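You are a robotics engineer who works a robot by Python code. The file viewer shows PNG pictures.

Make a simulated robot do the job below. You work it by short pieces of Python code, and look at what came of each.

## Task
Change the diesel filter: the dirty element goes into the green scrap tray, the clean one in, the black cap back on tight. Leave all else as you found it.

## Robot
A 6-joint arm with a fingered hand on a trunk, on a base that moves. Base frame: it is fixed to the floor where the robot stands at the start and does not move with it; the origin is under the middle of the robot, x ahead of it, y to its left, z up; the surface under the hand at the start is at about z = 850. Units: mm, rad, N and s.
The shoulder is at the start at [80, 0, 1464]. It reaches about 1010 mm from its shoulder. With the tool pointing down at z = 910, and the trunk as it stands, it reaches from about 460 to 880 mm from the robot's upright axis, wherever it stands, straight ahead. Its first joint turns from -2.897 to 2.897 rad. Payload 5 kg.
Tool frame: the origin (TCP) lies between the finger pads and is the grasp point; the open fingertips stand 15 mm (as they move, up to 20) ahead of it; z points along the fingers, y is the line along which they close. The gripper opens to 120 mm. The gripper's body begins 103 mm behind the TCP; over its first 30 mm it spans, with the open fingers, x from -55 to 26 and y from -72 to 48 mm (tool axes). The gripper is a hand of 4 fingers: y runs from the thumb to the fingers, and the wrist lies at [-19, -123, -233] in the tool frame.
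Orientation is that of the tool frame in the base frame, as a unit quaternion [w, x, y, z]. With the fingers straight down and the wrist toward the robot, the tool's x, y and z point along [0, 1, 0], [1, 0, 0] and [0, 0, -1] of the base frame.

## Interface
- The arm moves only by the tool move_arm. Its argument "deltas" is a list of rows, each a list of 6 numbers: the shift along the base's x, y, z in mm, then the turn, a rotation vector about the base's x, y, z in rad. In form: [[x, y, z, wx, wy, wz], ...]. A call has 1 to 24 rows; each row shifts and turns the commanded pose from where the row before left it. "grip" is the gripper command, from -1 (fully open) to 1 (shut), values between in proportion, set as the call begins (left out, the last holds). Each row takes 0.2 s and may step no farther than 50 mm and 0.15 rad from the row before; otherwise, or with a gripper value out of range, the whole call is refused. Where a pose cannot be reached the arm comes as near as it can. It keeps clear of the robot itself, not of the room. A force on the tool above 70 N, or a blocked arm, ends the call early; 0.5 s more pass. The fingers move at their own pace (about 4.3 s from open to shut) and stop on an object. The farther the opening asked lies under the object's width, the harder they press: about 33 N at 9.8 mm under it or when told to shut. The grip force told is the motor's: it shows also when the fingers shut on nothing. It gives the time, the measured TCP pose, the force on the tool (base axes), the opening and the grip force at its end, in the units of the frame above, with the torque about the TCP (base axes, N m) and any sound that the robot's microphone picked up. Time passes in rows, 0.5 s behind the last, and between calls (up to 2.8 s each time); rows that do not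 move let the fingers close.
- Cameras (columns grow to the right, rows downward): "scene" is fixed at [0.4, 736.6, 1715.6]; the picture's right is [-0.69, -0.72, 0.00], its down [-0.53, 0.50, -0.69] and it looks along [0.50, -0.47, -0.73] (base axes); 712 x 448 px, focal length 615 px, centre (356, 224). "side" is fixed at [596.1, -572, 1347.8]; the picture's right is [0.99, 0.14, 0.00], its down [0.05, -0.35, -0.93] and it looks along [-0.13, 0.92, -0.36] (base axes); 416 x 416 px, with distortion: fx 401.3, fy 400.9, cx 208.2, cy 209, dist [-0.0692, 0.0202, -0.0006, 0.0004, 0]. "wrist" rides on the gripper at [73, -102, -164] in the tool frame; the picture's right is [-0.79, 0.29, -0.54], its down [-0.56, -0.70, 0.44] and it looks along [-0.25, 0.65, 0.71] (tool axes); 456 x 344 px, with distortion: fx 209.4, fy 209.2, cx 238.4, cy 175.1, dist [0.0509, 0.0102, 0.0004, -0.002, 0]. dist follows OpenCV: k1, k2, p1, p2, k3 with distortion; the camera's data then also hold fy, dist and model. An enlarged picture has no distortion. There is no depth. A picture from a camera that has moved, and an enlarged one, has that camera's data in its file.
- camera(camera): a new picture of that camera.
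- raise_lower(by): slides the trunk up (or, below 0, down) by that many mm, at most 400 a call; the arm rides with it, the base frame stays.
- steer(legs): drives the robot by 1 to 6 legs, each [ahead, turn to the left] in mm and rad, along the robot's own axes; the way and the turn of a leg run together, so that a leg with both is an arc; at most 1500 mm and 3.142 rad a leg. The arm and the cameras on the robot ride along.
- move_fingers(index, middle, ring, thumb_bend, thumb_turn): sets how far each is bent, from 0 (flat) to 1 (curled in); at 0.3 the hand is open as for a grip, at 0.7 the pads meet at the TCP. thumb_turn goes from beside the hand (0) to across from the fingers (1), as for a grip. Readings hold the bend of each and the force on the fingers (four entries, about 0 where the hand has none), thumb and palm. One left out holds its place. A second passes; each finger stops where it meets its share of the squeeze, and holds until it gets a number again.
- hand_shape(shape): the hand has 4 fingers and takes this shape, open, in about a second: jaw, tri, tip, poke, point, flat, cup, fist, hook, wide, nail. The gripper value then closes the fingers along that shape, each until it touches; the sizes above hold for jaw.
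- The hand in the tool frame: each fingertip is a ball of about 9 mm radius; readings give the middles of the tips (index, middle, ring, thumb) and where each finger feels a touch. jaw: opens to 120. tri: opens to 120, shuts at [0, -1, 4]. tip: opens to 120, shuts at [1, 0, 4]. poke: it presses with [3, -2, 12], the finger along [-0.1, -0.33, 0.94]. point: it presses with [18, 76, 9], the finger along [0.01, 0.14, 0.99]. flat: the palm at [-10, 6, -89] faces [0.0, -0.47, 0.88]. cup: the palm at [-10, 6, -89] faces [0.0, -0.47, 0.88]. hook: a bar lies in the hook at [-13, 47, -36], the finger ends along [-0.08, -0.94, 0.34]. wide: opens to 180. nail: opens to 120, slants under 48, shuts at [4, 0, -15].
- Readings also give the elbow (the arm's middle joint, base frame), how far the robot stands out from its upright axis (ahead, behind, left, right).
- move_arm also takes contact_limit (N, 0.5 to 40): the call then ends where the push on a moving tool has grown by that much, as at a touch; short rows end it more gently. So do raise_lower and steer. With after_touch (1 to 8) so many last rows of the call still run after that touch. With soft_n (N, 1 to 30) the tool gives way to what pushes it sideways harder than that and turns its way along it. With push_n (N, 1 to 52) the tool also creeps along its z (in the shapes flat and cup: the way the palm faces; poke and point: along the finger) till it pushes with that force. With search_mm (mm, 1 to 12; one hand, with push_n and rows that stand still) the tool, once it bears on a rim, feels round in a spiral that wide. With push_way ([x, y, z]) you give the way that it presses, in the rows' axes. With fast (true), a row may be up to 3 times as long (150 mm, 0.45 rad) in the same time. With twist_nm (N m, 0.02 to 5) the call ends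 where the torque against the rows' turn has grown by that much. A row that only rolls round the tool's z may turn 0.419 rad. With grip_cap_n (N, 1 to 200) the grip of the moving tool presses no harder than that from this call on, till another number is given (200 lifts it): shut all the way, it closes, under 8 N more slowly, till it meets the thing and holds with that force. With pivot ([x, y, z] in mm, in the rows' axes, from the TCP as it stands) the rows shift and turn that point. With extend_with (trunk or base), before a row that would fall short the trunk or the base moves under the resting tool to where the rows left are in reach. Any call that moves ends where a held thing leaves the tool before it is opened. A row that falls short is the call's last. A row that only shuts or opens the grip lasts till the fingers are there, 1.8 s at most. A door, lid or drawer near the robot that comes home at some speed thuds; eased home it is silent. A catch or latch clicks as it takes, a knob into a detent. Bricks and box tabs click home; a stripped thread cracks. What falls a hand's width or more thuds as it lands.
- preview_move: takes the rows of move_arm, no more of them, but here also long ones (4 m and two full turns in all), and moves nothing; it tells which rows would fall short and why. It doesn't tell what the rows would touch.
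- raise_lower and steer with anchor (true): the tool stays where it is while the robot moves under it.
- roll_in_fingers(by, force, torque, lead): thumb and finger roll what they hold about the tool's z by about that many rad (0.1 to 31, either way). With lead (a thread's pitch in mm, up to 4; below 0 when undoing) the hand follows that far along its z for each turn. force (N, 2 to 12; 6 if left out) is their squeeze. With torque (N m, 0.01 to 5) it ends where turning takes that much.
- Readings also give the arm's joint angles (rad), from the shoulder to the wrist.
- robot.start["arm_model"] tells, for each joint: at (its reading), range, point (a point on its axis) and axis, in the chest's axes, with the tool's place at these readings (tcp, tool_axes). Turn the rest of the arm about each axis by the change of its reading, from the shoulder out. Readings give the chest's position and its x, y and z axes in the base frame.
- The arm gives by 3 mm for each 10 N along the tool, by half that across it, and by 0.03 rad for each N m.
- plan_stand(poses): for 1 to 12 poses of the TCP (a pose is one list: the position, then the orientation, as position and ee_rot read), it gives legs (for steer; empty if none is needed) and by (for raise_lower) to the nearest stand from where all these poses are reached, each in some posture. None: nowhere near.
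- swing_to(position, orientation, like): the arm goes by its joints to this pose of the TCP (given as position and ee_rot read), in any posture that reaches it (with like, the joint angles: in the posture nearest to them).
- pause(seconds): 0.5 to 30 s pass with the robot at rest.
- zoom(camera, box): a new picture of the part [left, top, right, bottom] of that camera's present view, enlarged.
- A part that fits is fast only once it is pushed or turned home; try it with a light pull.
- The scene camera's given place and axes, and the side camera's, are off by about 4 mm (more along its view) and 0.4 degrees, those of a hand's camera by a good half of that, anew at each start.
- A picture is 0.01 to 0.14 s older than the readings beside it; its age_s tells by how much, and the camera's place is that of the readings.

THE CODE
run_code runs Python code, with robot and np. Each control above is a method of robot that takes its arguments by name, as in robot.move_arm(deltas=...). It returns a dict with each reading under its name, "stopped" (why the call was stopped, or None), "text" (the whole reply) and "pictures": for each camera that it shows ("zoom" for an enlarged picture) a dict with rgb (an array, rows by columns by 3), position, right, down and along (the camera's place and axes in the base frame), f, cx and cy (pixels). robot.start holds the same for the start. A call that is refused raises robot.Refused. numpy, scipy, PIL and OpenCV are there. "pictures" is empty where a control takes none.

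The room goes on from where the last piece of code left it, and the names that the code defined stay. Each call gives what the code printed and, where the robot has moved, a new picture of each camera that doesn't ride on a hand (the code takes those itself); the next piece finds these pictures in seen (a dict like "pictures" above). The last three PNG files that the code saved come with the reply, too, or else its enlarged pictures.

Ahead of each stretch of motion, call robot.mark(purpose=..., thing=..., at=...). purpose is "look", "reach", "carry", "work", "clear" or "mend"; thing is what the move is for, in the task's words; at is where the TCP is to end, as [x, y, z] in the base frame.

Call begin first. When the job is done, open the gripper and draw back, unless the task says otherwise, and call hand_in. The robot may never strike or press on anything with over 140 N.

Request:
begin()

```text
The code runs in /workdir/runs/start0.
clock: 0.0
position: [690.8, 180.6, 1154.0]
ee_rot: [0.0, 0.707, 0.707, 0.0]
contact_force: [-0.4, -0.7, -0.1]
moment: [0.05, -0.03, 0.01]
gripper_width: 119.6
finger_force: 0.0
shape: jaw
bend: [0.3, 0.3, 0.3, 0.3, 0.97]
finger forces: [0.0, 0.0, 0.1, 0.0, 0.1, 0.0]
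fingertips: [[8.2, 67.8, 4.2], [-13.7, 69.0, 5.2], [-36.2, 68.7, 0.4], [-0.1, -69.2, 2.4]]
joint angles: [-0.319, 0.611, 0.0, 1.829, -0.195, -1.813, 0.211]
elbow: [333.0, 84.2, 1153.0]
trunk travel left (down, up): [-743.0, 97.0]
robot x, y, heading: [-1.8, -5.4, 0.005]
stands out: [783.0, 296.0, 338.0, 338.0]
chest position: [-0.2, 0.6, 1463.8]
chest axes: [[1.0, 0.0, -0.0001], [0.0, 1.0, -0.0001], [0.0001, 0.0001, 1.0]]
at 0 s; pictures: scene, side
```

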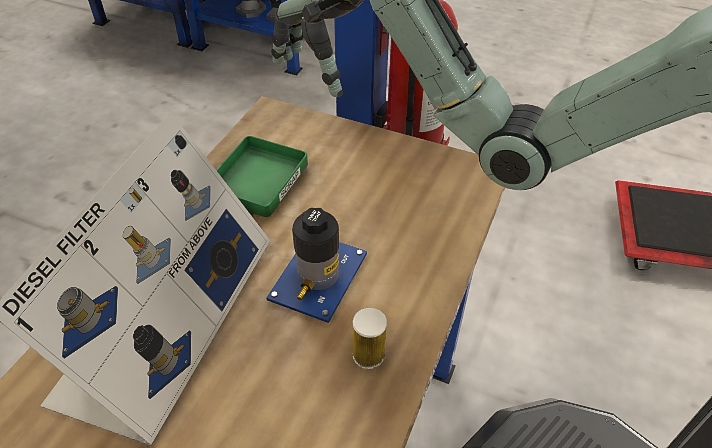

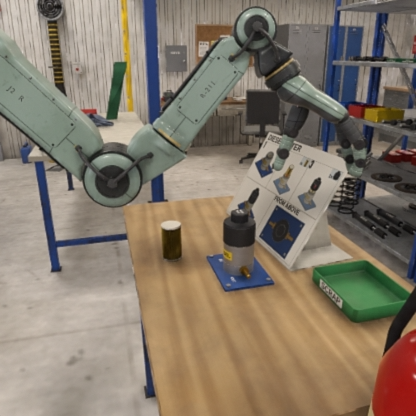

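```python
from PIL import Image
import os, json
print(robot.start.keys())
print(robot.start['arm_model'])
def sv(p,name):
    Image.fromarray(np.asarray(p['rgb']).astype(np.uint8)).save(name)
def zm(cam,box,name):
    r=robot.zoom(camera=cam,box=box); p=r['pictures']['zoom']; sv(p,name); return p
z1=zm('scene',[0,120,280,448],'z1.png')
z2=zm('scene',[255,190,405,380],'z2.png')
z3=zm('side',[150,190,290,300],'z3.png')
for z in (z1,z2,z3): print({k:(v if k!='rgb' else v.shape) for k,v in z.items()})
```

```text
dict_keys(['stopped', 'text', 'clock', 'position', 'ee_rot', 'contact_force', 'moment', 'gripper_width', 'finger_force', 'shape', 'bend', 'finger forces', 'fingertips', 'joint angles', 'elbow', 'trunk travel left (down, up)', 'robot x, y, heading', 'stands out', 'chest position', 'chest axes', 'pictures', 'arm_model'])
{'at': [-0.31922, 0.61139, 0.0, 1.82841, -0.19548, -1.8141, 0.21066], 'range': [[-2.86234, 2.86234], [-1.15192, 2.16421], [0.0, 0.0], [0.03491, 2.56563], [-2.86234, 2.86234], [-2.00713, 2.00713], [-3.00197, 3.00197]], 'point': [[79.8, -0.1, 105.1], [79.9, -0.1, 0.1], [146.4, 21.9, -99.9], [331.8, 83.2, -311.1], [426.6, 114.5, -253.0], [568.2, 161.3, -76.5], [610.4, 161.4, -132.4]], 'axis': [[0.0001, 0.0001, -1.0], [0.3139, -0.9495, 0.0], [0.0, 0.0, 0.0], [0.3139, -0.9495, 0.0], [0.613, 0.2026, 0.7637], [0.167, -0.9779, 0.1254], [0.6018, 0.0004, -0.7987]], 'slides': [False, False, False, False, False, False, False], 'tcp': [691.2, 180.9, -309.5], 'tool_axes': [[0.0, 1.0, 0.0005], [1.0, 0.0, -0.0001], [-0.0001, 0.0005, -1.0]]}
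{'position': array([4.0000e-01, 7.3660e+02, 1.7156e+03]), 'right': array([-0.6907, -0.7231,  0.    ]), 'down': array([-0.5267,  0.5032, -0.6851]), 'along': array([ 0.4954, -0.4733, -0.7284]), 'f': 840.6, 'cx': 486.2, 'cy': 142.0, 'age_s': 0.038, 'rgb': (448, 712, 3)}
{'position': array([4.0000e-01, 7.3660e+02, 1.7156e+03]), 'right': array([-0.6907, -0.7231,  0.    ]), 'down': array([-0.5267,  0.5032, -0.6851]), 'along': array([ 0.4954, -0.4733, -0.7284]), 'f': 1451.1, 'cx': 417.3, 'cy': 80.2, 'age_s': 0.038, 'rgb': (448, 712, 3)}
{'position': array([ 596.1, -572. , 1347.8]), 'right': array([0.9904, 0.138 , 0.    ]), 'down': array([ 0.0494, -0.3543, -0.9338]), 'along': array([-0.1289,  0.9249, -0.3577]), 'f': 1185.5, 'cx': 172.8, 'cy': 100.6, 'age_s': 0.028, 'rgb': (416, 416, 3)}
at 0 s; pictures: z1.png, z2.png, z3.png
```

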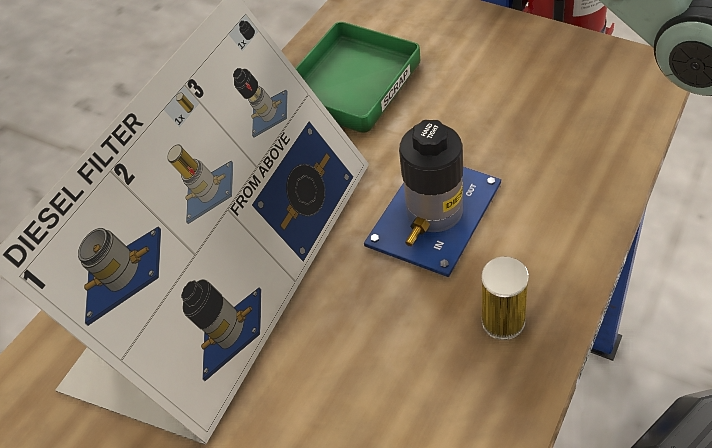

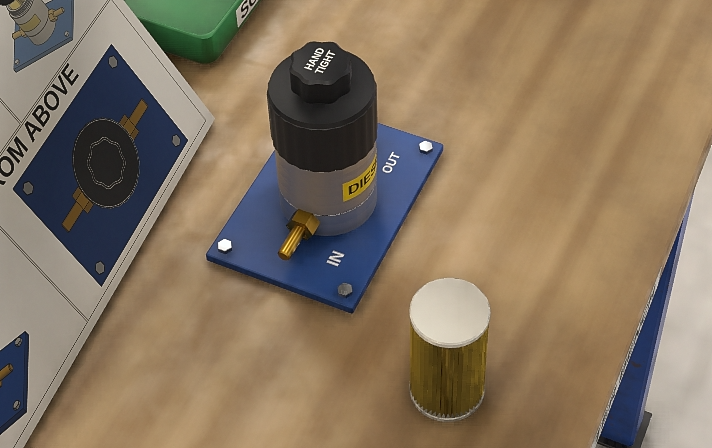

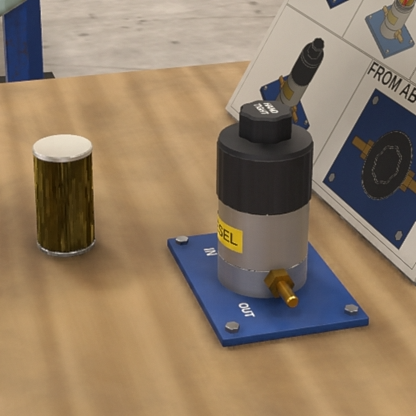

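```python
a=zm('scene',[105,130,230,290],'z1.png')
b=zm('scene',[40,270,200,410],'z2.png')
c=zm('side',[230,125,350,270],'z3.png')
```

```text
at 0 s; pictures: z1.png, z2.png, z3.png
```

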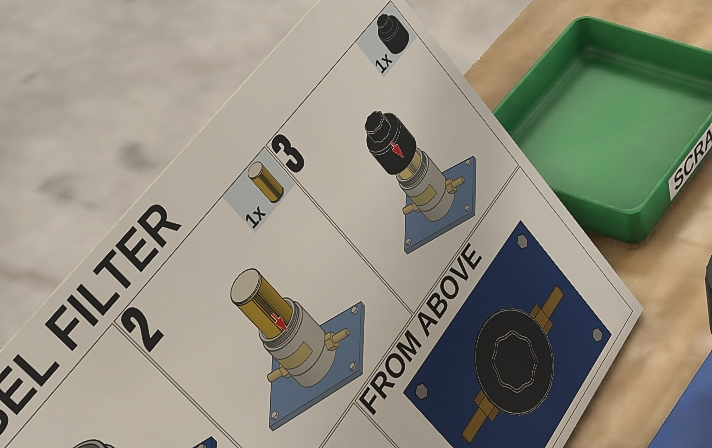

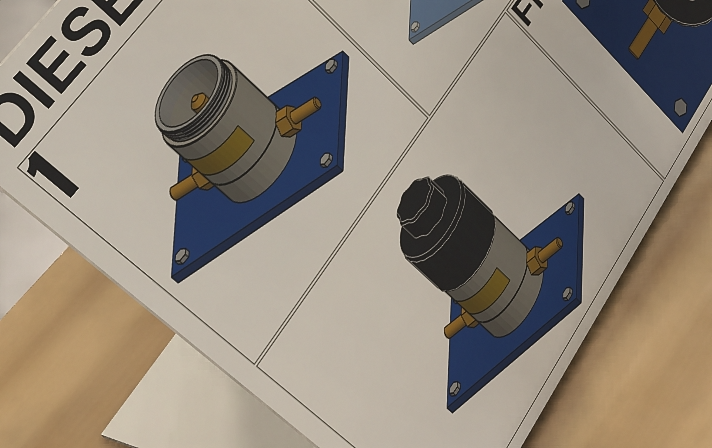

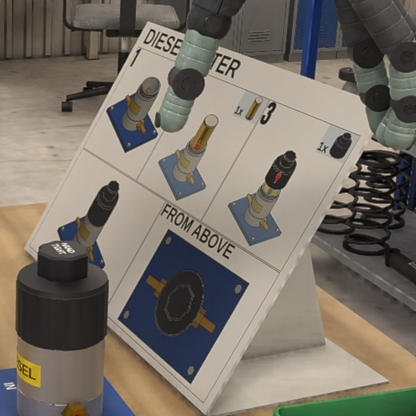

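```python
cs=zm('scene',[265,200,370,325],'z1.png')
cd=zm('side',[200,205,280,295],'z2.png')
def up(p,name,k=2):
    im=Image.fromarray(np.asarray(p['rgb']).astype(np.uint8)); im.resize((im.width*k,im.height*k),Image.LANCZOS).save(name)
up(cs,'z1.png'); up(cd,'z2.png')
w=robot.camera(camera='wrist')['pictures']['wrist']; up(w,'z3.png')
for z in (cs,cd,w): print({k:(v if k!='rgb' else v.shape) for k,v in z.items()})
```

```text
{'position': array([4.0000e-01, 7.3660e+02, 1.7156e+03]), 'right': array([-0.6907, -0.7231,  0.    ]), 'down': array([-0.5267,  0.5032, -0.6851]), 'along': array([ 0.4954, -0.4733, -0.7284]), 'f': 2205.7, 'cx': 494.0, 'cy': 86.0, 'age_s': 0.038, 'rgb': (448, 712, 3)}
{'position': array([ 596.1, -572. , 1347.8]), 'right': array([0.9904, 0.138 , 0.    ]), 'down': array([ 0.0494, -0.3543, -0.9338]), 'along': array([-0.1289,  0.9249, -0.3577]), 'f': 1843.8, 'cx': 61.0, 'cy': 18.3, 'age_s': 0.028, 'rgb': (416, 416, 3)}
{'position': array([ 590.6,  255. , 1317. ]), 'right': array([ 0.2885, -0.7891,  0.5424]), 'down': array([-0.7011, -0.5598, -0.4417]), 'along': array([ 0.6521, -0.2528, -0.7147]), 'f': 209.4, 'cx': 238.4, 'cy': 175.1, 'fy': 209.2, 'dist': array([ 0.0509,  0.0102,  0.0004, -0.002 ,  0.    ]), 'model': 'radial', 'age_s': 0.044, 'rgb': (344, 456, 3)}
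at 0 s; pictures: z1.png, z2.png, z3.png
```

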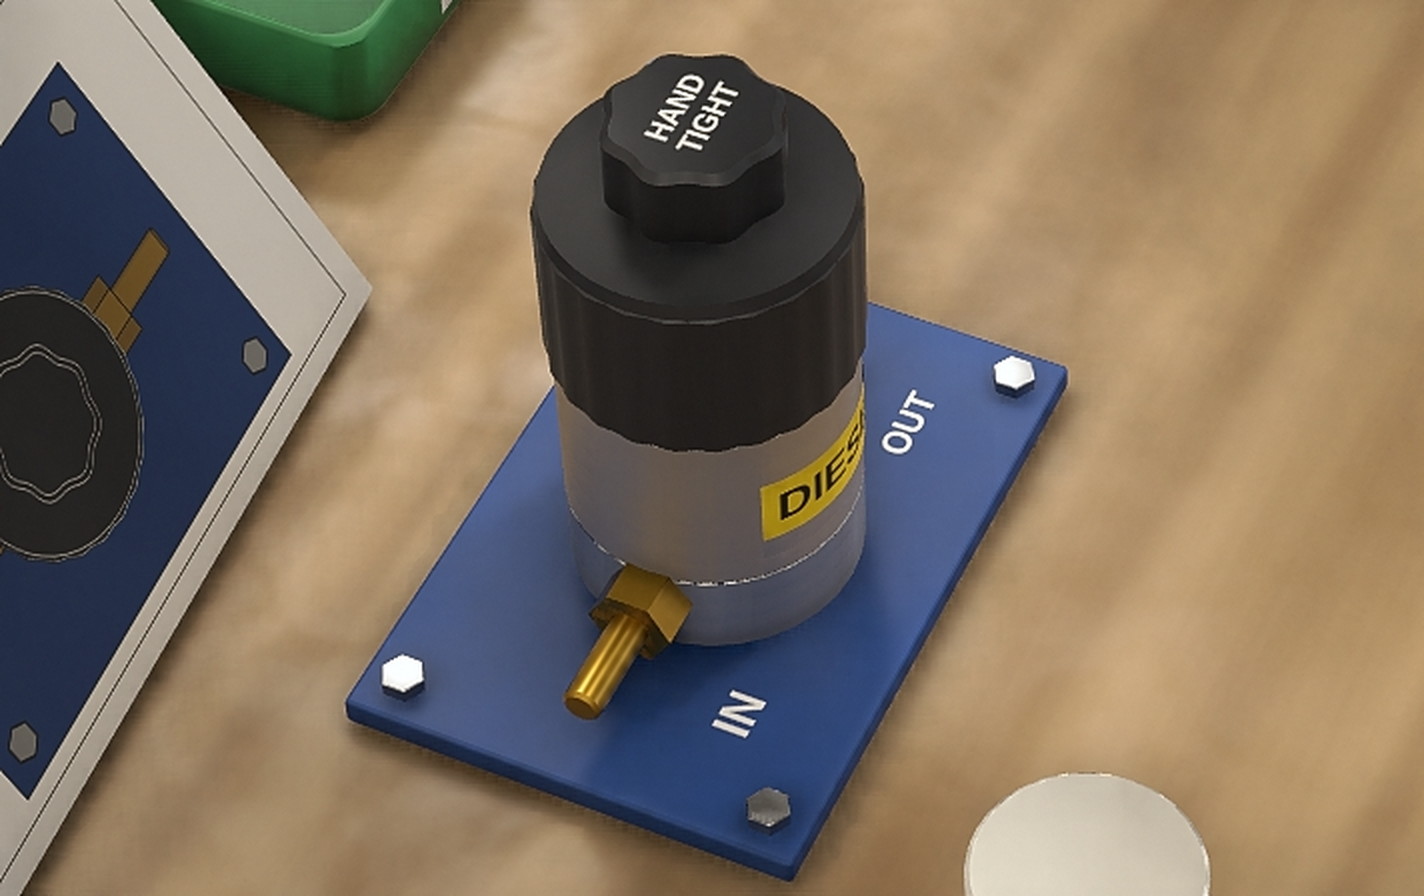

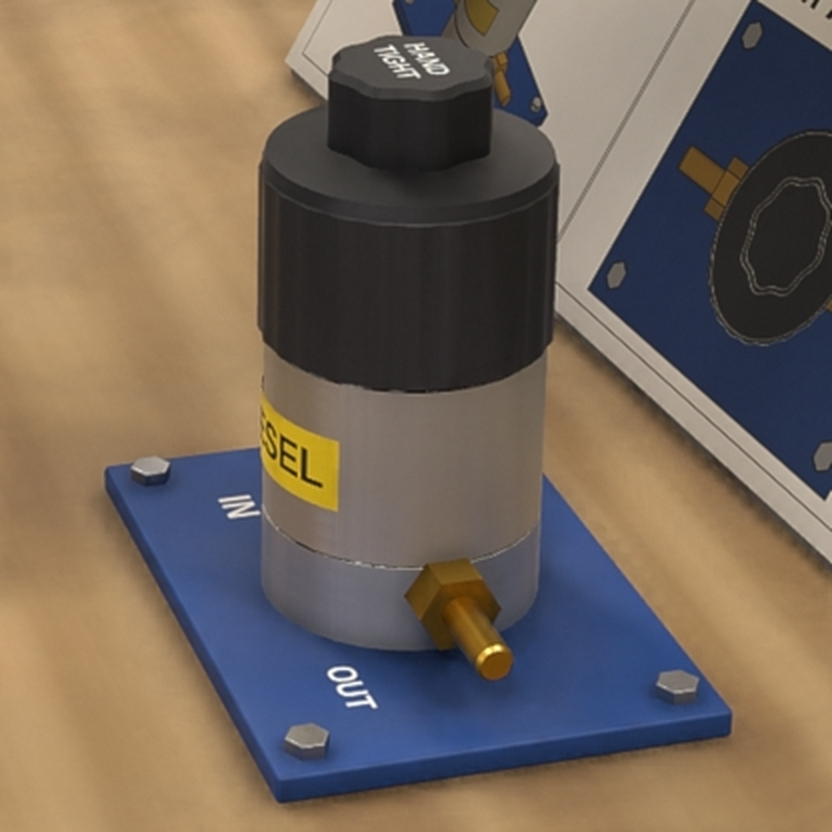

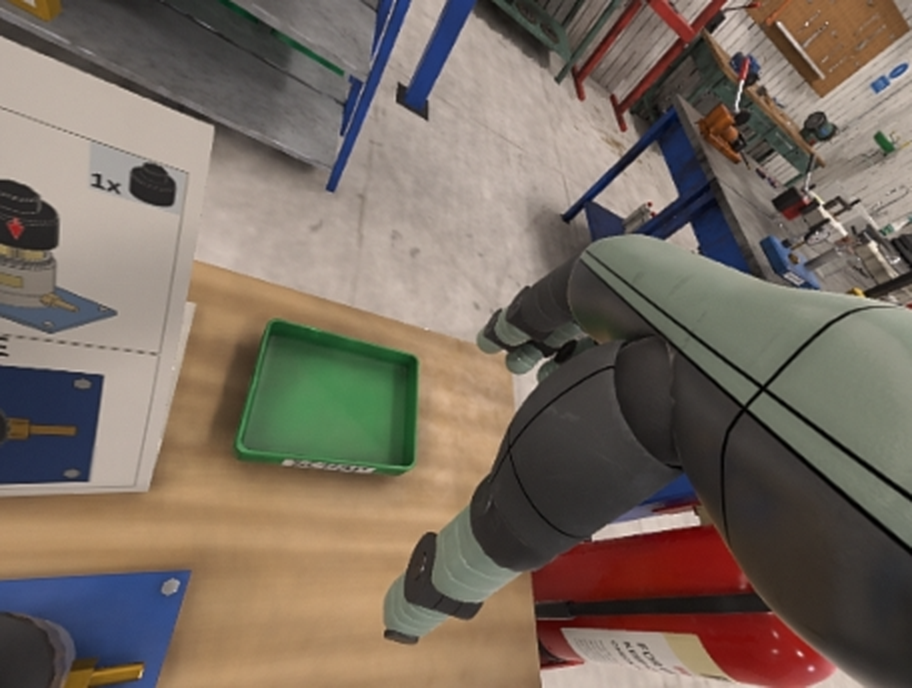

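```python
import cv2
np.set_printoptions(precision=2,suppress=True,linewidth=150)
def ray(p,u,v):
    f=p['f']; fy=p.get('fy',f)
    if 'dist' in p and p['dist'] is not None:
        K=np.array([[f,0,p['cx']],[0,fy,p['cy']],[0,0,1.]])
        x,y=cv2.undistortPoints(np.array([[[u,v]]],float),K,np.array(p['dist'],float))[0,0]
    else: x,y=(u-p['cx'])/f,(v-p['cy'])/fy
    d=np.array(p['along'])+x*np.array(p['right'])+y*np.array(p['down'])
    return np.array(p['position'],float),d/np.linalg.norm(d)
def proj(p,X):
    X=np.atleast_2d(X)-np.array(p['position']); R=np.array([p['right'],p['down'],p['along']]); c=X@R.T
    x=c[:,0]/c[:,2]; y=c[:,1]/c[:,2]
    if 'dist' in p and p['dist'] is not None:
        k1,k2,p1,p2,k3=p['dist']; r2=x*x+y*y; s=1+k1*r2+k2*r2**2+k3*r2**3
        x,y=x*s+2*p1*x*y+p2*(r2+2*x*x), y*s+p1*(r2+2*y*y)+2*p2*x*y
    return np.c_[p['f']*x+p['cx'],p.get('fy',p['f'])*y+p['cy']]
def tri(*rs):
    A=np.zeros((3,3));b=np.zeros(3)
    for o,d in rs:
        M=np.eye(3)-np.outer(d,d);A+=M;b+=M@o
    X=np.linalg.solve(A,b)
    return X,[ (o+d*((X-o)@d))-X for o,d in rs]
def onz(r,z):
    o,d=r; return o+d*(z-o[2])/d[2]
for n,s,t in [('B',(768,805),(150,467)),('C',(1014,372),(306,737)),('knob',(695,117),(411,63)),('Bc',(793,866),(104,467)),('Cc',(1066,366),(280,783)),('Cc bottom',(1066,382),(280,802))]:
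    print(n,tri(ray(cs,s[0]/2,s[1]/2),ray(cd,t[0]/2,t[1]/2)))
es=zm('scene',[330,300,410,375],'z1.png'); ed=zm('side',[138,208,208,278],'z2.png')
up(es,'z1.png'); up(ed,'z2.png')
ts=zm('scene',[205,125,325,225],'z3.png'); up(ts,'z3.png')
```

```text
B (array([473.55, 357.56, 856.8 ]), [array([-1.02, -0.35, -0.41]), array([1.02, 0.35, 0.41])])
C (array([530.76, 221.89, 855.85]), [array([-0.94, -0.32, -0.39]), array([0.94, 0.32, 0.39])])
knob (array([ 546.02,  308.93, 1002.43]), [array([-1.98, -0.56, -1.17]), array([1.98, 0.56, 1.17])])
Bc (array([459.18, 363.12, 852.76]), [array([-1.31, -0.45, -0.5 ]), array([1.31, 0.45, 0.5 ])])
Cc (array([525.81, 207.85, 851.  ]), [array([-0.85, -0.29, -0.34]), array([0.85, 0.29, 0.34])])
Cc bottom (array([525.65, 208.17, 845.23]), [array([-1.06, -0.36, -0.42]), array([1.06, 0.36, 0.42])])
at 0 s; pictures: z1.png, z2.png, z3.png
```

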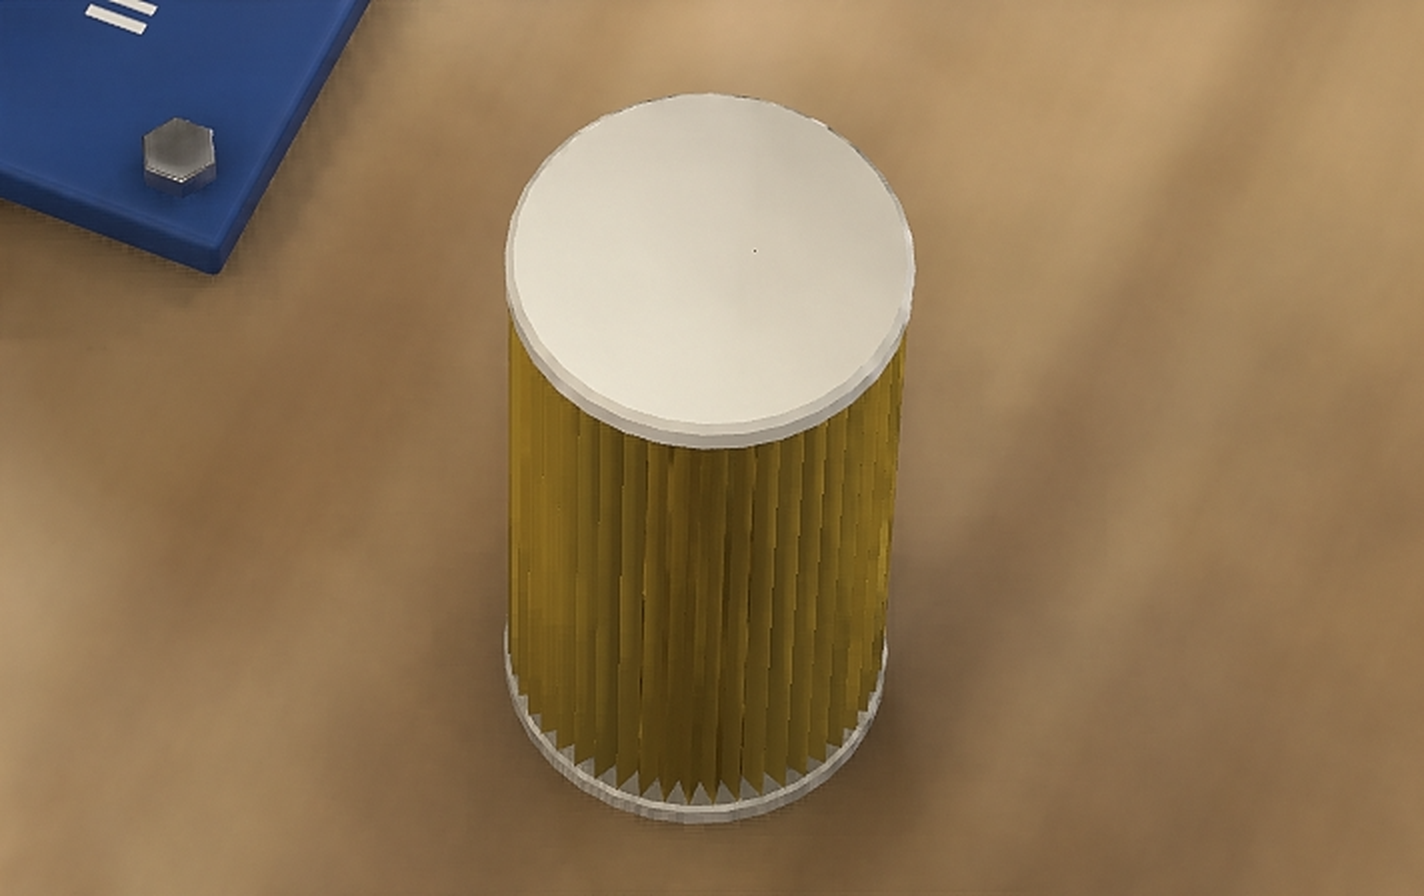

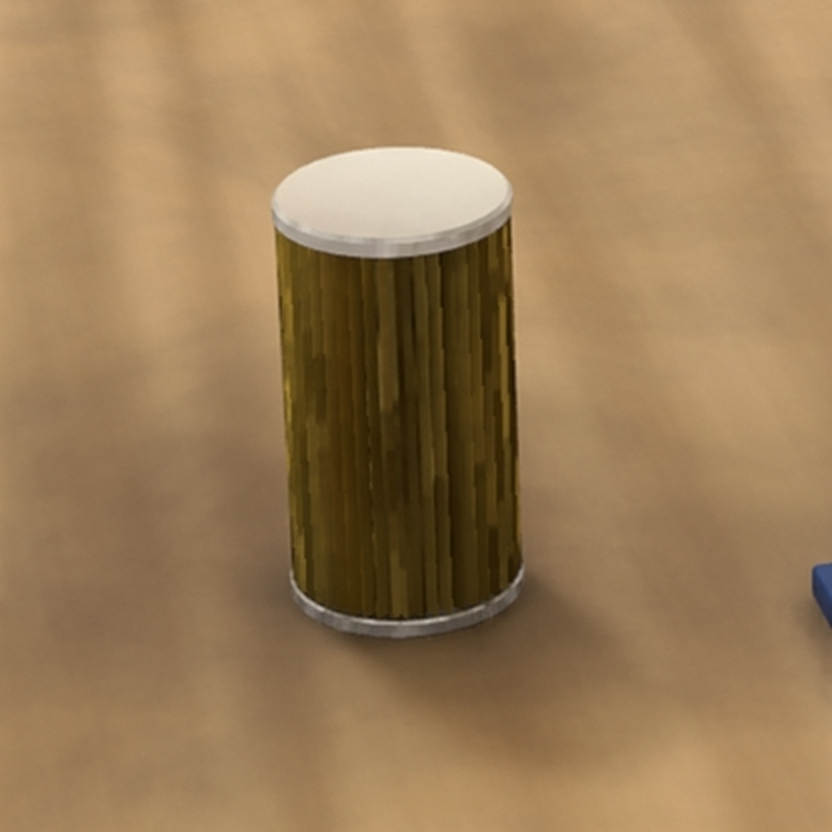

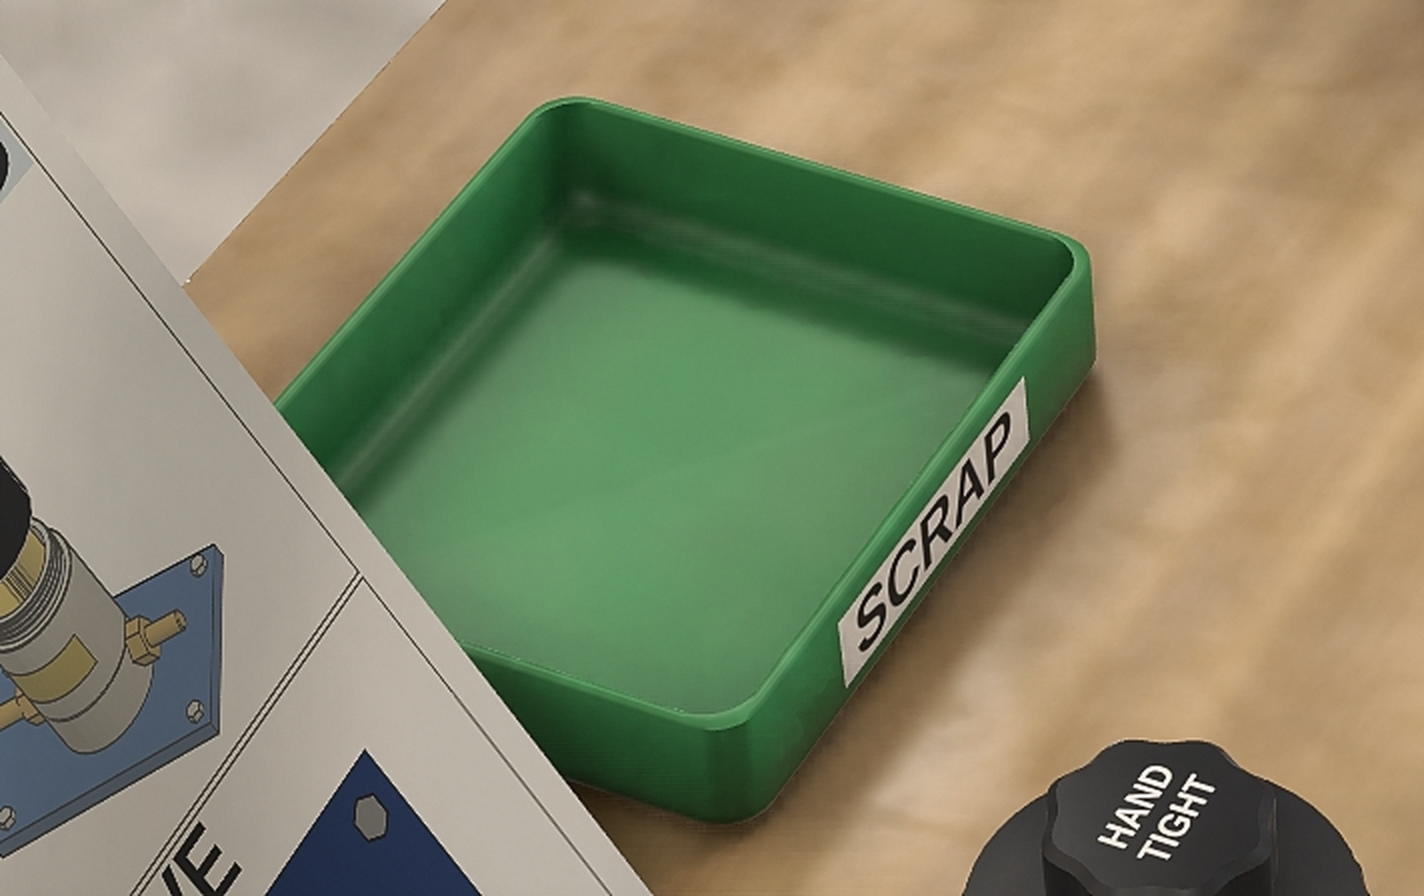

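```python
Et,_=tri(ray(es,710/2,259/2),ray(ed,392/2,193/2)); print('elem top',Et,_)
def dep(p,X): return (np.array(X)-p['position'])@p['along']
print('elem dia',(915-505)/2/es['f']*dep(es,Et),(513-271)/2/ed['f']*dep(ed,Et))
Eb,_=tri(ray(es,696/2,660/2),ray(ed,408/2,583/2)); print('elem bot',Eb,_)
K=np.array([546,309,1002.])
print('cap dia',(866-530)/2/cs['f']*dep(cs,K-[0,0,22]),(560-259)/2/cd['f']*dep(cd,K-[0,0,22]))
print('knob dia',(790-602)/2/cs['f']*dep(cs,K),(495-328)/2/cd['f']*dep(cd,K))
print('cap top',tri(ray(cs,697/2,193/2),ray(cd,409/2,155/2)))
from PIL import ImageDraw
def circ(c,r,n=72):
    t=np.linspace(0,2*np.pi,n); return np.array(c)+np.c_[r*np.cos(t),r*np.sin(t),0*t]
def overlay(p,curves,name,k=2,col=(255,0,0)):
    im=Image.fromarray(np.asarray(p['rgb']).astype(np.uint8)); im=im.resize((im.width*k,im.height*k),Image.LANCZOS); d=ImageDraw.Draw(im)
    for c in curves:
        q=proj(p,c)*k
        if len(q)==1: d.ellipse([q[0,0]-3,q[0,1]-3,q[0,0]+3,q[0,1]+3],outline=col)
        else: d.line([tuple(x) for x in q],fill=col,width=1)
    im.save(name)
td=zm('side',[270,200,416,346],'z1.png'); up(td,'z1.png')
wz=zm('wrist',[0,130,230,344],'z2.png'); up(wz,'z2.png',3)
print({k:(v if k!='rgb' else v.shape) for k,v in wz.items()})
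up(robot.start['pictures']['scene'],'z3.png')
```

```text
elem top [368.35 357.46 940.44] [array([-0.89, -0.33, -0.26]), array([0.89, 0.33, 0.26])]
elem dia 51.65726029672935 52.77433467071326
elem bot [368.69 357.65 844.89] [array([-0.93, -0.35, -0.24]), array([0.93, 0.35, 0.24])]
cap dia 76.81251869247859 77.77684994305238
knob dia 42.29550647866891 42.79555921195358
cap top (array([546.45, 309.29, 976.95]), [array([-1.73, -0.5 , -0.98]), array([1.73, 0.5 , 0.98])])
{'position': array([ 590.6,  255. , 1317. ]), 'right': array([ 0.29, -0.79,  0.54]), 'down': array([-0.7 , -0.56, -0.44]), 'along': array([ 0.65, -0.25, -0.71]), 'f': 348.8, 'cx': 372.7, 'cy': 74.9, 'age_s': 0.044, 'rgb': (347, 456, 3)}
at 0 s; pictures: z1.png, z2.png, z3.png
```

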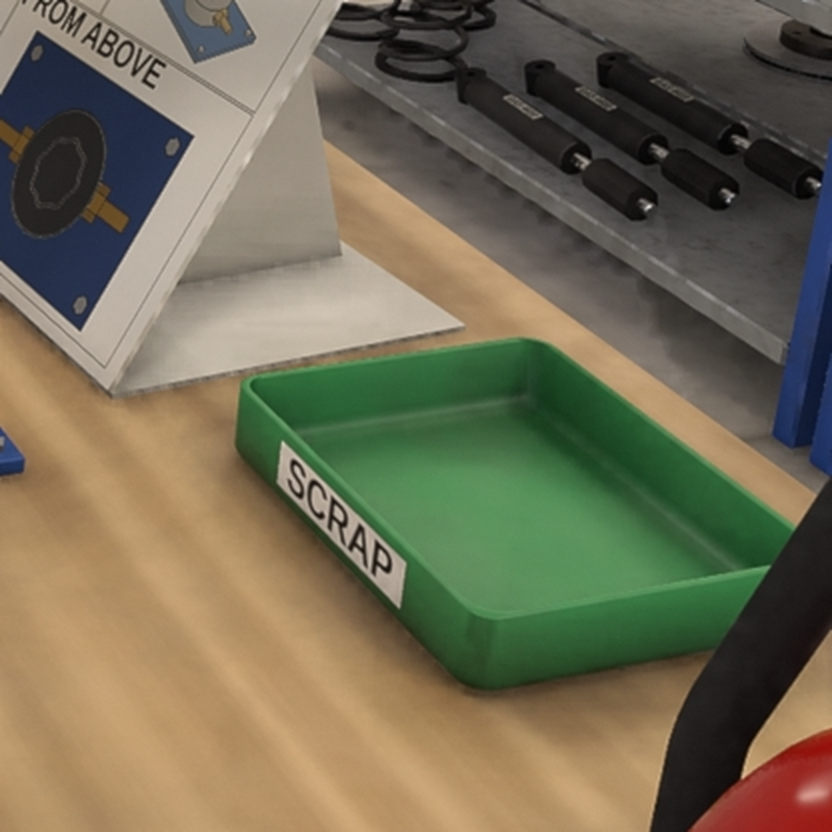

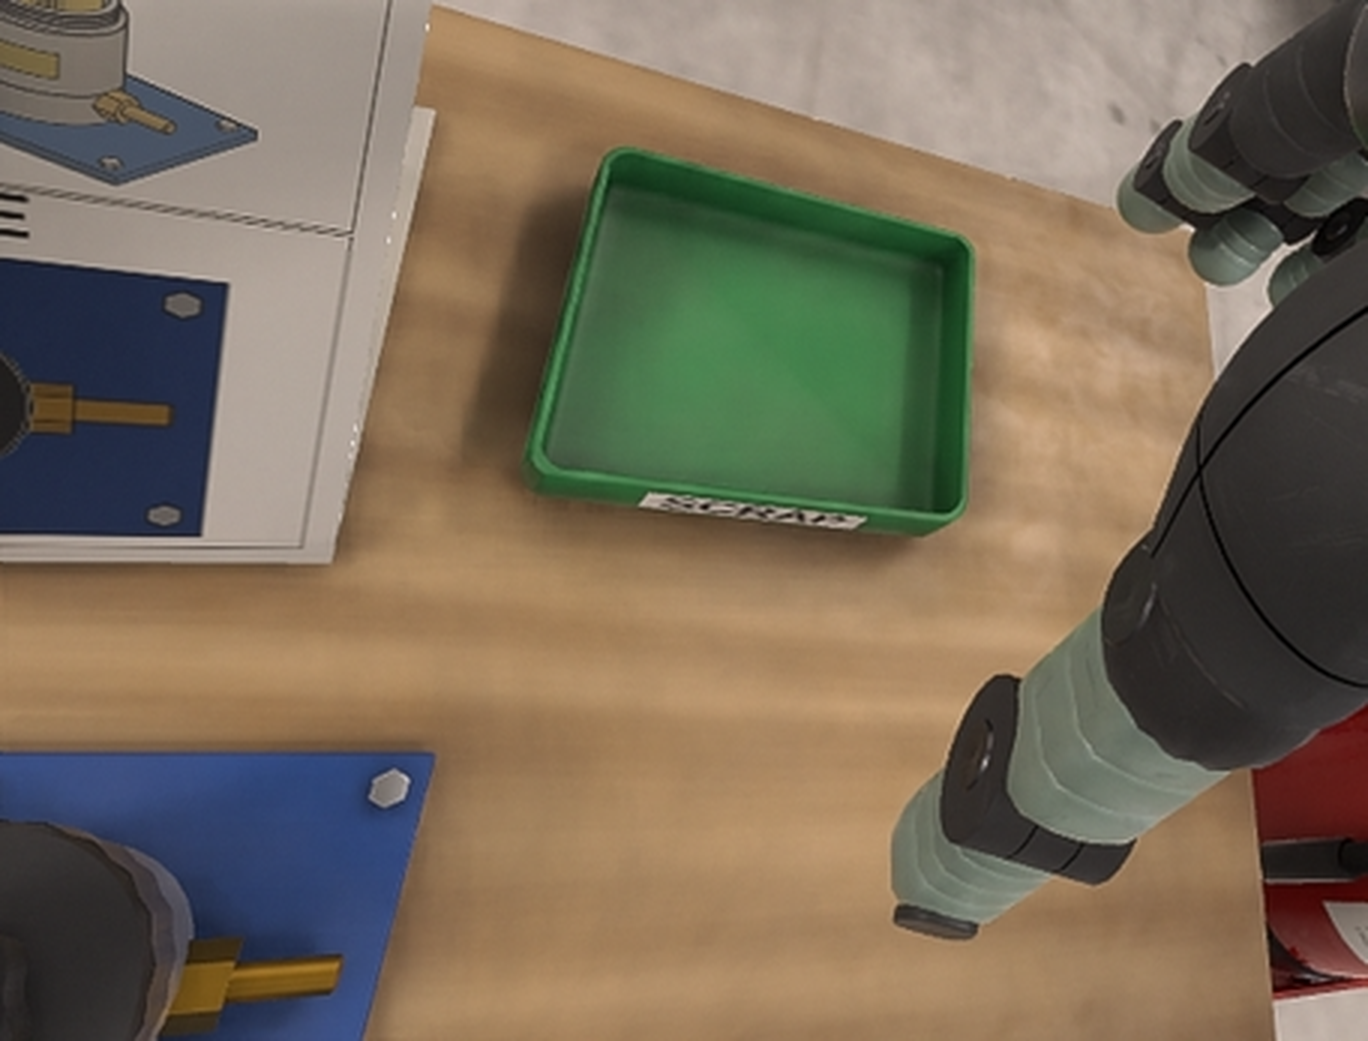

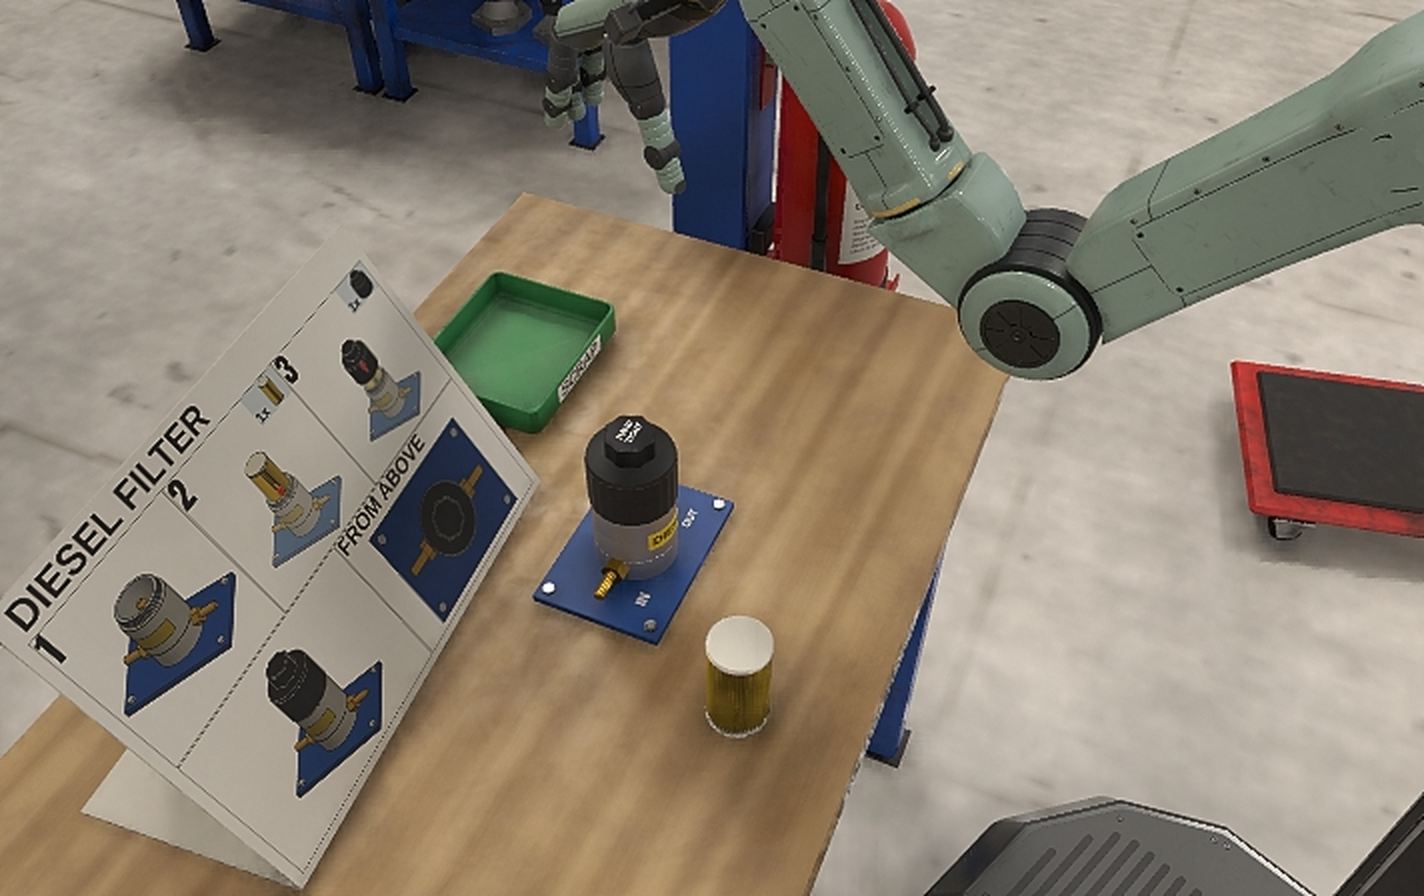

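```python
from scipy.spatial.transform import Rotation as Rot
from scipy.optimize import least_squares
am=robot.start['arm_model']
q0=np.array(am['at']); rng=np.array(am['range']); P=np.array(am['point']); AX=np.array(am['axis'])
T0=np.array(am['tcp']); R0=np.array(am['tool_axes']).T
idx=[0,1,3,4,5,6]
def fk(q,chest=np.array([0,0,1463.8])):
    R=np.eye(3); t=np.zeros(3); pts=[]
    for i in range(7):
        pts.append(R@P[i]+t+chest)
        if i==2: continue
        Ri=Rot.from_rotvec(AX[i]/np.linalg.norm(AX[i])*(q[i]-q0[i])).as_matrix()
        t=t+R@(P[i]-Ri@P[i]); R=R@Ri
    return R@T0+t+chest,R@R0,np.array(pts)
Rdown=np.array([[0,1,0],[1,0,0],[0,0,-1.]])
def Ryaw(a): return Rot.from_rotvec([0,0,a]).as_matrix()@Rdown
def ik(X,R,qi,ch=1463.8):
    def f(v):
        q=np.zeros(7);q[idx]=v; x,r,_=fk(q,np.array([0,0,ch]))
        return np.r_[x-X,300*Rot.from_matrix(r@R.T).as_rotvec()]
    s=least_squares(f,np.array(qi)[idx]); q=np.zeros(7); q[idx]=s.x
    ok=np.linalg.norm(s.fun)<1 and all(q[idx]>=rng[idx,0]) and all(q[idx]<=rng[idx,1])
    return q,ok
for ch in (1463.8,1560):
    print('chest',ch)
    qc,_=ik(np.array([546,309,965.]),Ryaw(0.5),q0,ch)
    for sg in (1,-1):
        q=qc
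        for a in np.arange(0,3.3,0.3):
            q,ok=ik(np.array([546,309,965.]),Ryaw(0.5+sg*a),q,ch); print(round(0.5+sg*a,2),ok,q,fk(q,np.array([0,0,ch]))[2][3])
S=robot.start['pictures']['scene']; D=robot.start['pictures']['side']
print('card BR',onz(ray(S,269,242),847),'BL',onz(ray(S,151,442),847))
print('card TR',tri(ray(S,170,116.5),ray(w,214/2,126/2)))
for uv in [(612,148),(972,240),(965,522),(528,465)]: print('tray',onz(ray(wz,uv[0]/3,uv[1]/3),880))
print('table',onz(ray(S,262,97),847),onz(ray(S,504,190),847),onz(ray(S,406,446),847))
fs=zm('scene',[260,20,360,105],'z1.png'); up(fs,'z1.png'); fd=zm('side',[265,100,375,190],'z2.png'); up(fd,'z2.png')
def tips(r):
    R=Rot.from_quat(np.roll(r['ee_rot'],-1)).as_matrix(); return np.array(r['fingertips'])@R.T+np.array(r['position'])
overlay(fs,[t[None] for t in tips(robot.start)],'z1.png'); overlay(fd,[t[None] for t in tips(robot.start)],'z2.png')
```

```text
chest 1463.8
0.5 True [-0.57  0.2   0.    1.87 -0.04 -1.42  0.06] [ 178.74   62.62 1072.06]
0.8 True [-0.48  0.22  0.    1.83  0.19 -1.43 -0.28] [ 191.67   58.7  1074.94]
1.1 True [-0.42  0.27  0.    1.76  0.39 -1.51 -0.6 ] [ 213.53   59.52 1082.02]
1.4 True [-0.38  0.34  0.    1.65  0.54 -1.61 -0.89] [ 241.4    64.14 1093.73]
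1.7 True [-0.36  0.43  0.    1.51  0.64 -1.73 -1.16] [ 271.8    72.55 1110.16]
2.0 True [-0.37  0.52  0.    1.36  0.68 -1.85 -1.43] [ 301.58   85.04 1130.96]
2.3 True [-0.39  0.62  0.    1.19  0.66 -1.96 -1.7 ] [ 328.24  101.62 1155.32]
2.6 False [-0.42  0.72  0.    1.02  0.59 -2.06 -1.98] [ 349.84  121.71 1181.88]
2.9 False [-0.47  0.8   0.    0.85  0.48 -2.12 -2.28] [ 364.86  144.08 1208.46]
3.2 False [-0.52  0.87  0.    0.72  0.33 -2.16 -2.58] [ 371.9   166.69 1231.18]
3.5 False [-0.57  0.91  0.    0.64  0.16 -2.18 -2.88] [ 369.31  186.54 1243.33]
0.5 True [-0.57  0.2   0.    1.87 -0.04 -1.42  0.06] [ 178.74   62.62 1072.06]
0.2 True [-0.65  0.2   0.    1.85 -0.27 -1.47  0.4 ] [ 175.75   72.79 1073.08]
-0.1 True [-0.72  0.24  0.    1.8  -0.46 -1.57  0.71] [ 181.57   89.76 1078.11]
-0.4 True [-0.78  0.31  0.    1.71 -0.6  -1.7   1.  ] [ 194.12  112.1  1087.59]
-0.7 True [-0.8   0.39  0.    1.58 -0.67 -1.85  1.27] [ 211.71  136.84 1101.79]
-1.0 True [-0.81  0.48  0.    1.43 -0.69 -1.98  1.54] [ 233.24  160.77 1120.6 ]
-1.3 False [-0.79  0.58  0.    1.27 -0.65 -2.1   1.83] [ 257.81  181.23 1143.4 ]
-1.6 False [-0.77  0.67  0.    1.1  -0.54 -2.19  2.14] [ 284.31  196.31 1169.13]
-1.9 False [-0.72  0.76  0.    0.93 -0.39 -2.23  2.47] [ 311.24  204.81 1196.05]
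-2.2 False [-0.68  0.84  0.    0.78 -0.2  -2.24  2.8 ] [ 336.53  206.08 1221.25]
-2.5 False [-0.62  0.9   0.    0.67 -0.01 -2.21  3.12] [ 357.28  199.68 1239.41]
chest 1560
0.5 True [-0.57  0.14  0.    1.65 -0.04 -1.14  0.07] [ 160.03   50.75 1162.31]
0.8 True [-0.48  0.17  0.    1.62  0.2  -1.17 -0.34] [ 172.83   48.79 1164.86]
1.1 True [-0.42  0.22  0.    1.54  0.41 -1.26 -0.71] [ 195.97   51.69 1171.4 ]
1.4 True [-0.38  0.3   0.    1.43  0.55 -1.38 -1.03] [ 226.58   58.26 1182.85]
1.7 True [-0.36  0.4   0.    1.28  0.63 -1.52 -1.32] [ 261.07   68.49 1199.95]
2.0 True [-0.37  0.51  0.    1.1   0.65 -1.64 -1.6 ] [ 296.25   82.99 1223.16]
2.3 True [-0.39  0.63  0.    0.9   0.61 -1.73 -1.87] [ 329.88  102.29 1253.07]
2.6 True [-0.42  0.76  0.    0.64  0.53 -1.78 -2.16] [ 361.52  126.99 1292.18]
2.9 False [-0.47  0.98  0.    0.21  0.41 -1.69 -2.49] [ 399.95  161.85 1363.68]
3.2 False [-0.52  0.98  0.    0.21  0.28 -1.75 -2.71] [ 392.96  178.74 1367.09]
3.5 False [-0.57  0.99  0.    0.21  0.13 -1.79 -2.94] [ 383.58  195.75 1368.6 ]
0.5 True [-0.57  0.14  0.    1.65 -0.04 -1.14  0.07] [ 160.03   50.75 1162.31]
0.2 True [-0.65  0.15  0.    1.64 -0.28 -1.2   0.47] [ 158.36   59.57 1163.2 ]
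-0.1 True [-0.72  0.19  0.    1.58 -0.47 -1.33  0.83] [ 166.31   76.28 1167.75]
-0.4 True [-0.78  0.26  0.    1.49 -0.59 -1.48  1.15] [ 181.52   99.73 1176.76]
-0.7 True [-0.8   0.35  0.    1.35 -0.65 -1.64  1.44] [ 202.17  126.93 1191.1 ]
-1.0 True [-0.81  0.45  0.    1.19 -0.64 -1.77  1.72] [ 227.29  154.53 1211.37]
-1.3 True [-0.79  0.57  0.    1.   -0.58 -1.87  2.01] [ 256.37  179.76 1237.99]
-1.6 True [-0.77  0.69  0.    0.77 -0.47 -1.92  2.31] [ 289.28  201.07 1272.1 ]
-1.9 True [-0.72  0.85  0.    0.46 -0.32 -1.88  2.62] [ 328.42  220.03 1321.28]
-2.2 False [-0.68  0.98  0.    0.21 -0.16 -1.8   2.89] [ 360.41  225.23 1365.69]
-2.5 False [-0.62  0.99  0.    0.21 -0.01 -1.81  3.12] [ 372.92  210.94 1368.14]
card BR [670.78 323.03 847.  ] BL [482.43 688.15 847.  ]
card TR (array([ 809.93,  389.47, 1100.4 ]), [array([-1.93, -0.45, -2.27]), array([1.93, 0.45, 2.27])])
tray [851.49 333.59 880.  ]
tray [920.49 172.3  880.  ]
tray [785.77 114.14 880.  ]
tray [718.51 279.79 880.  ]
table [1050.38   46.04  847.  ] [ 451.2  -112.44  847.  ] [222.35 424.5  847.  ]
at 0 s; pictures: z1.png, z2.png
```

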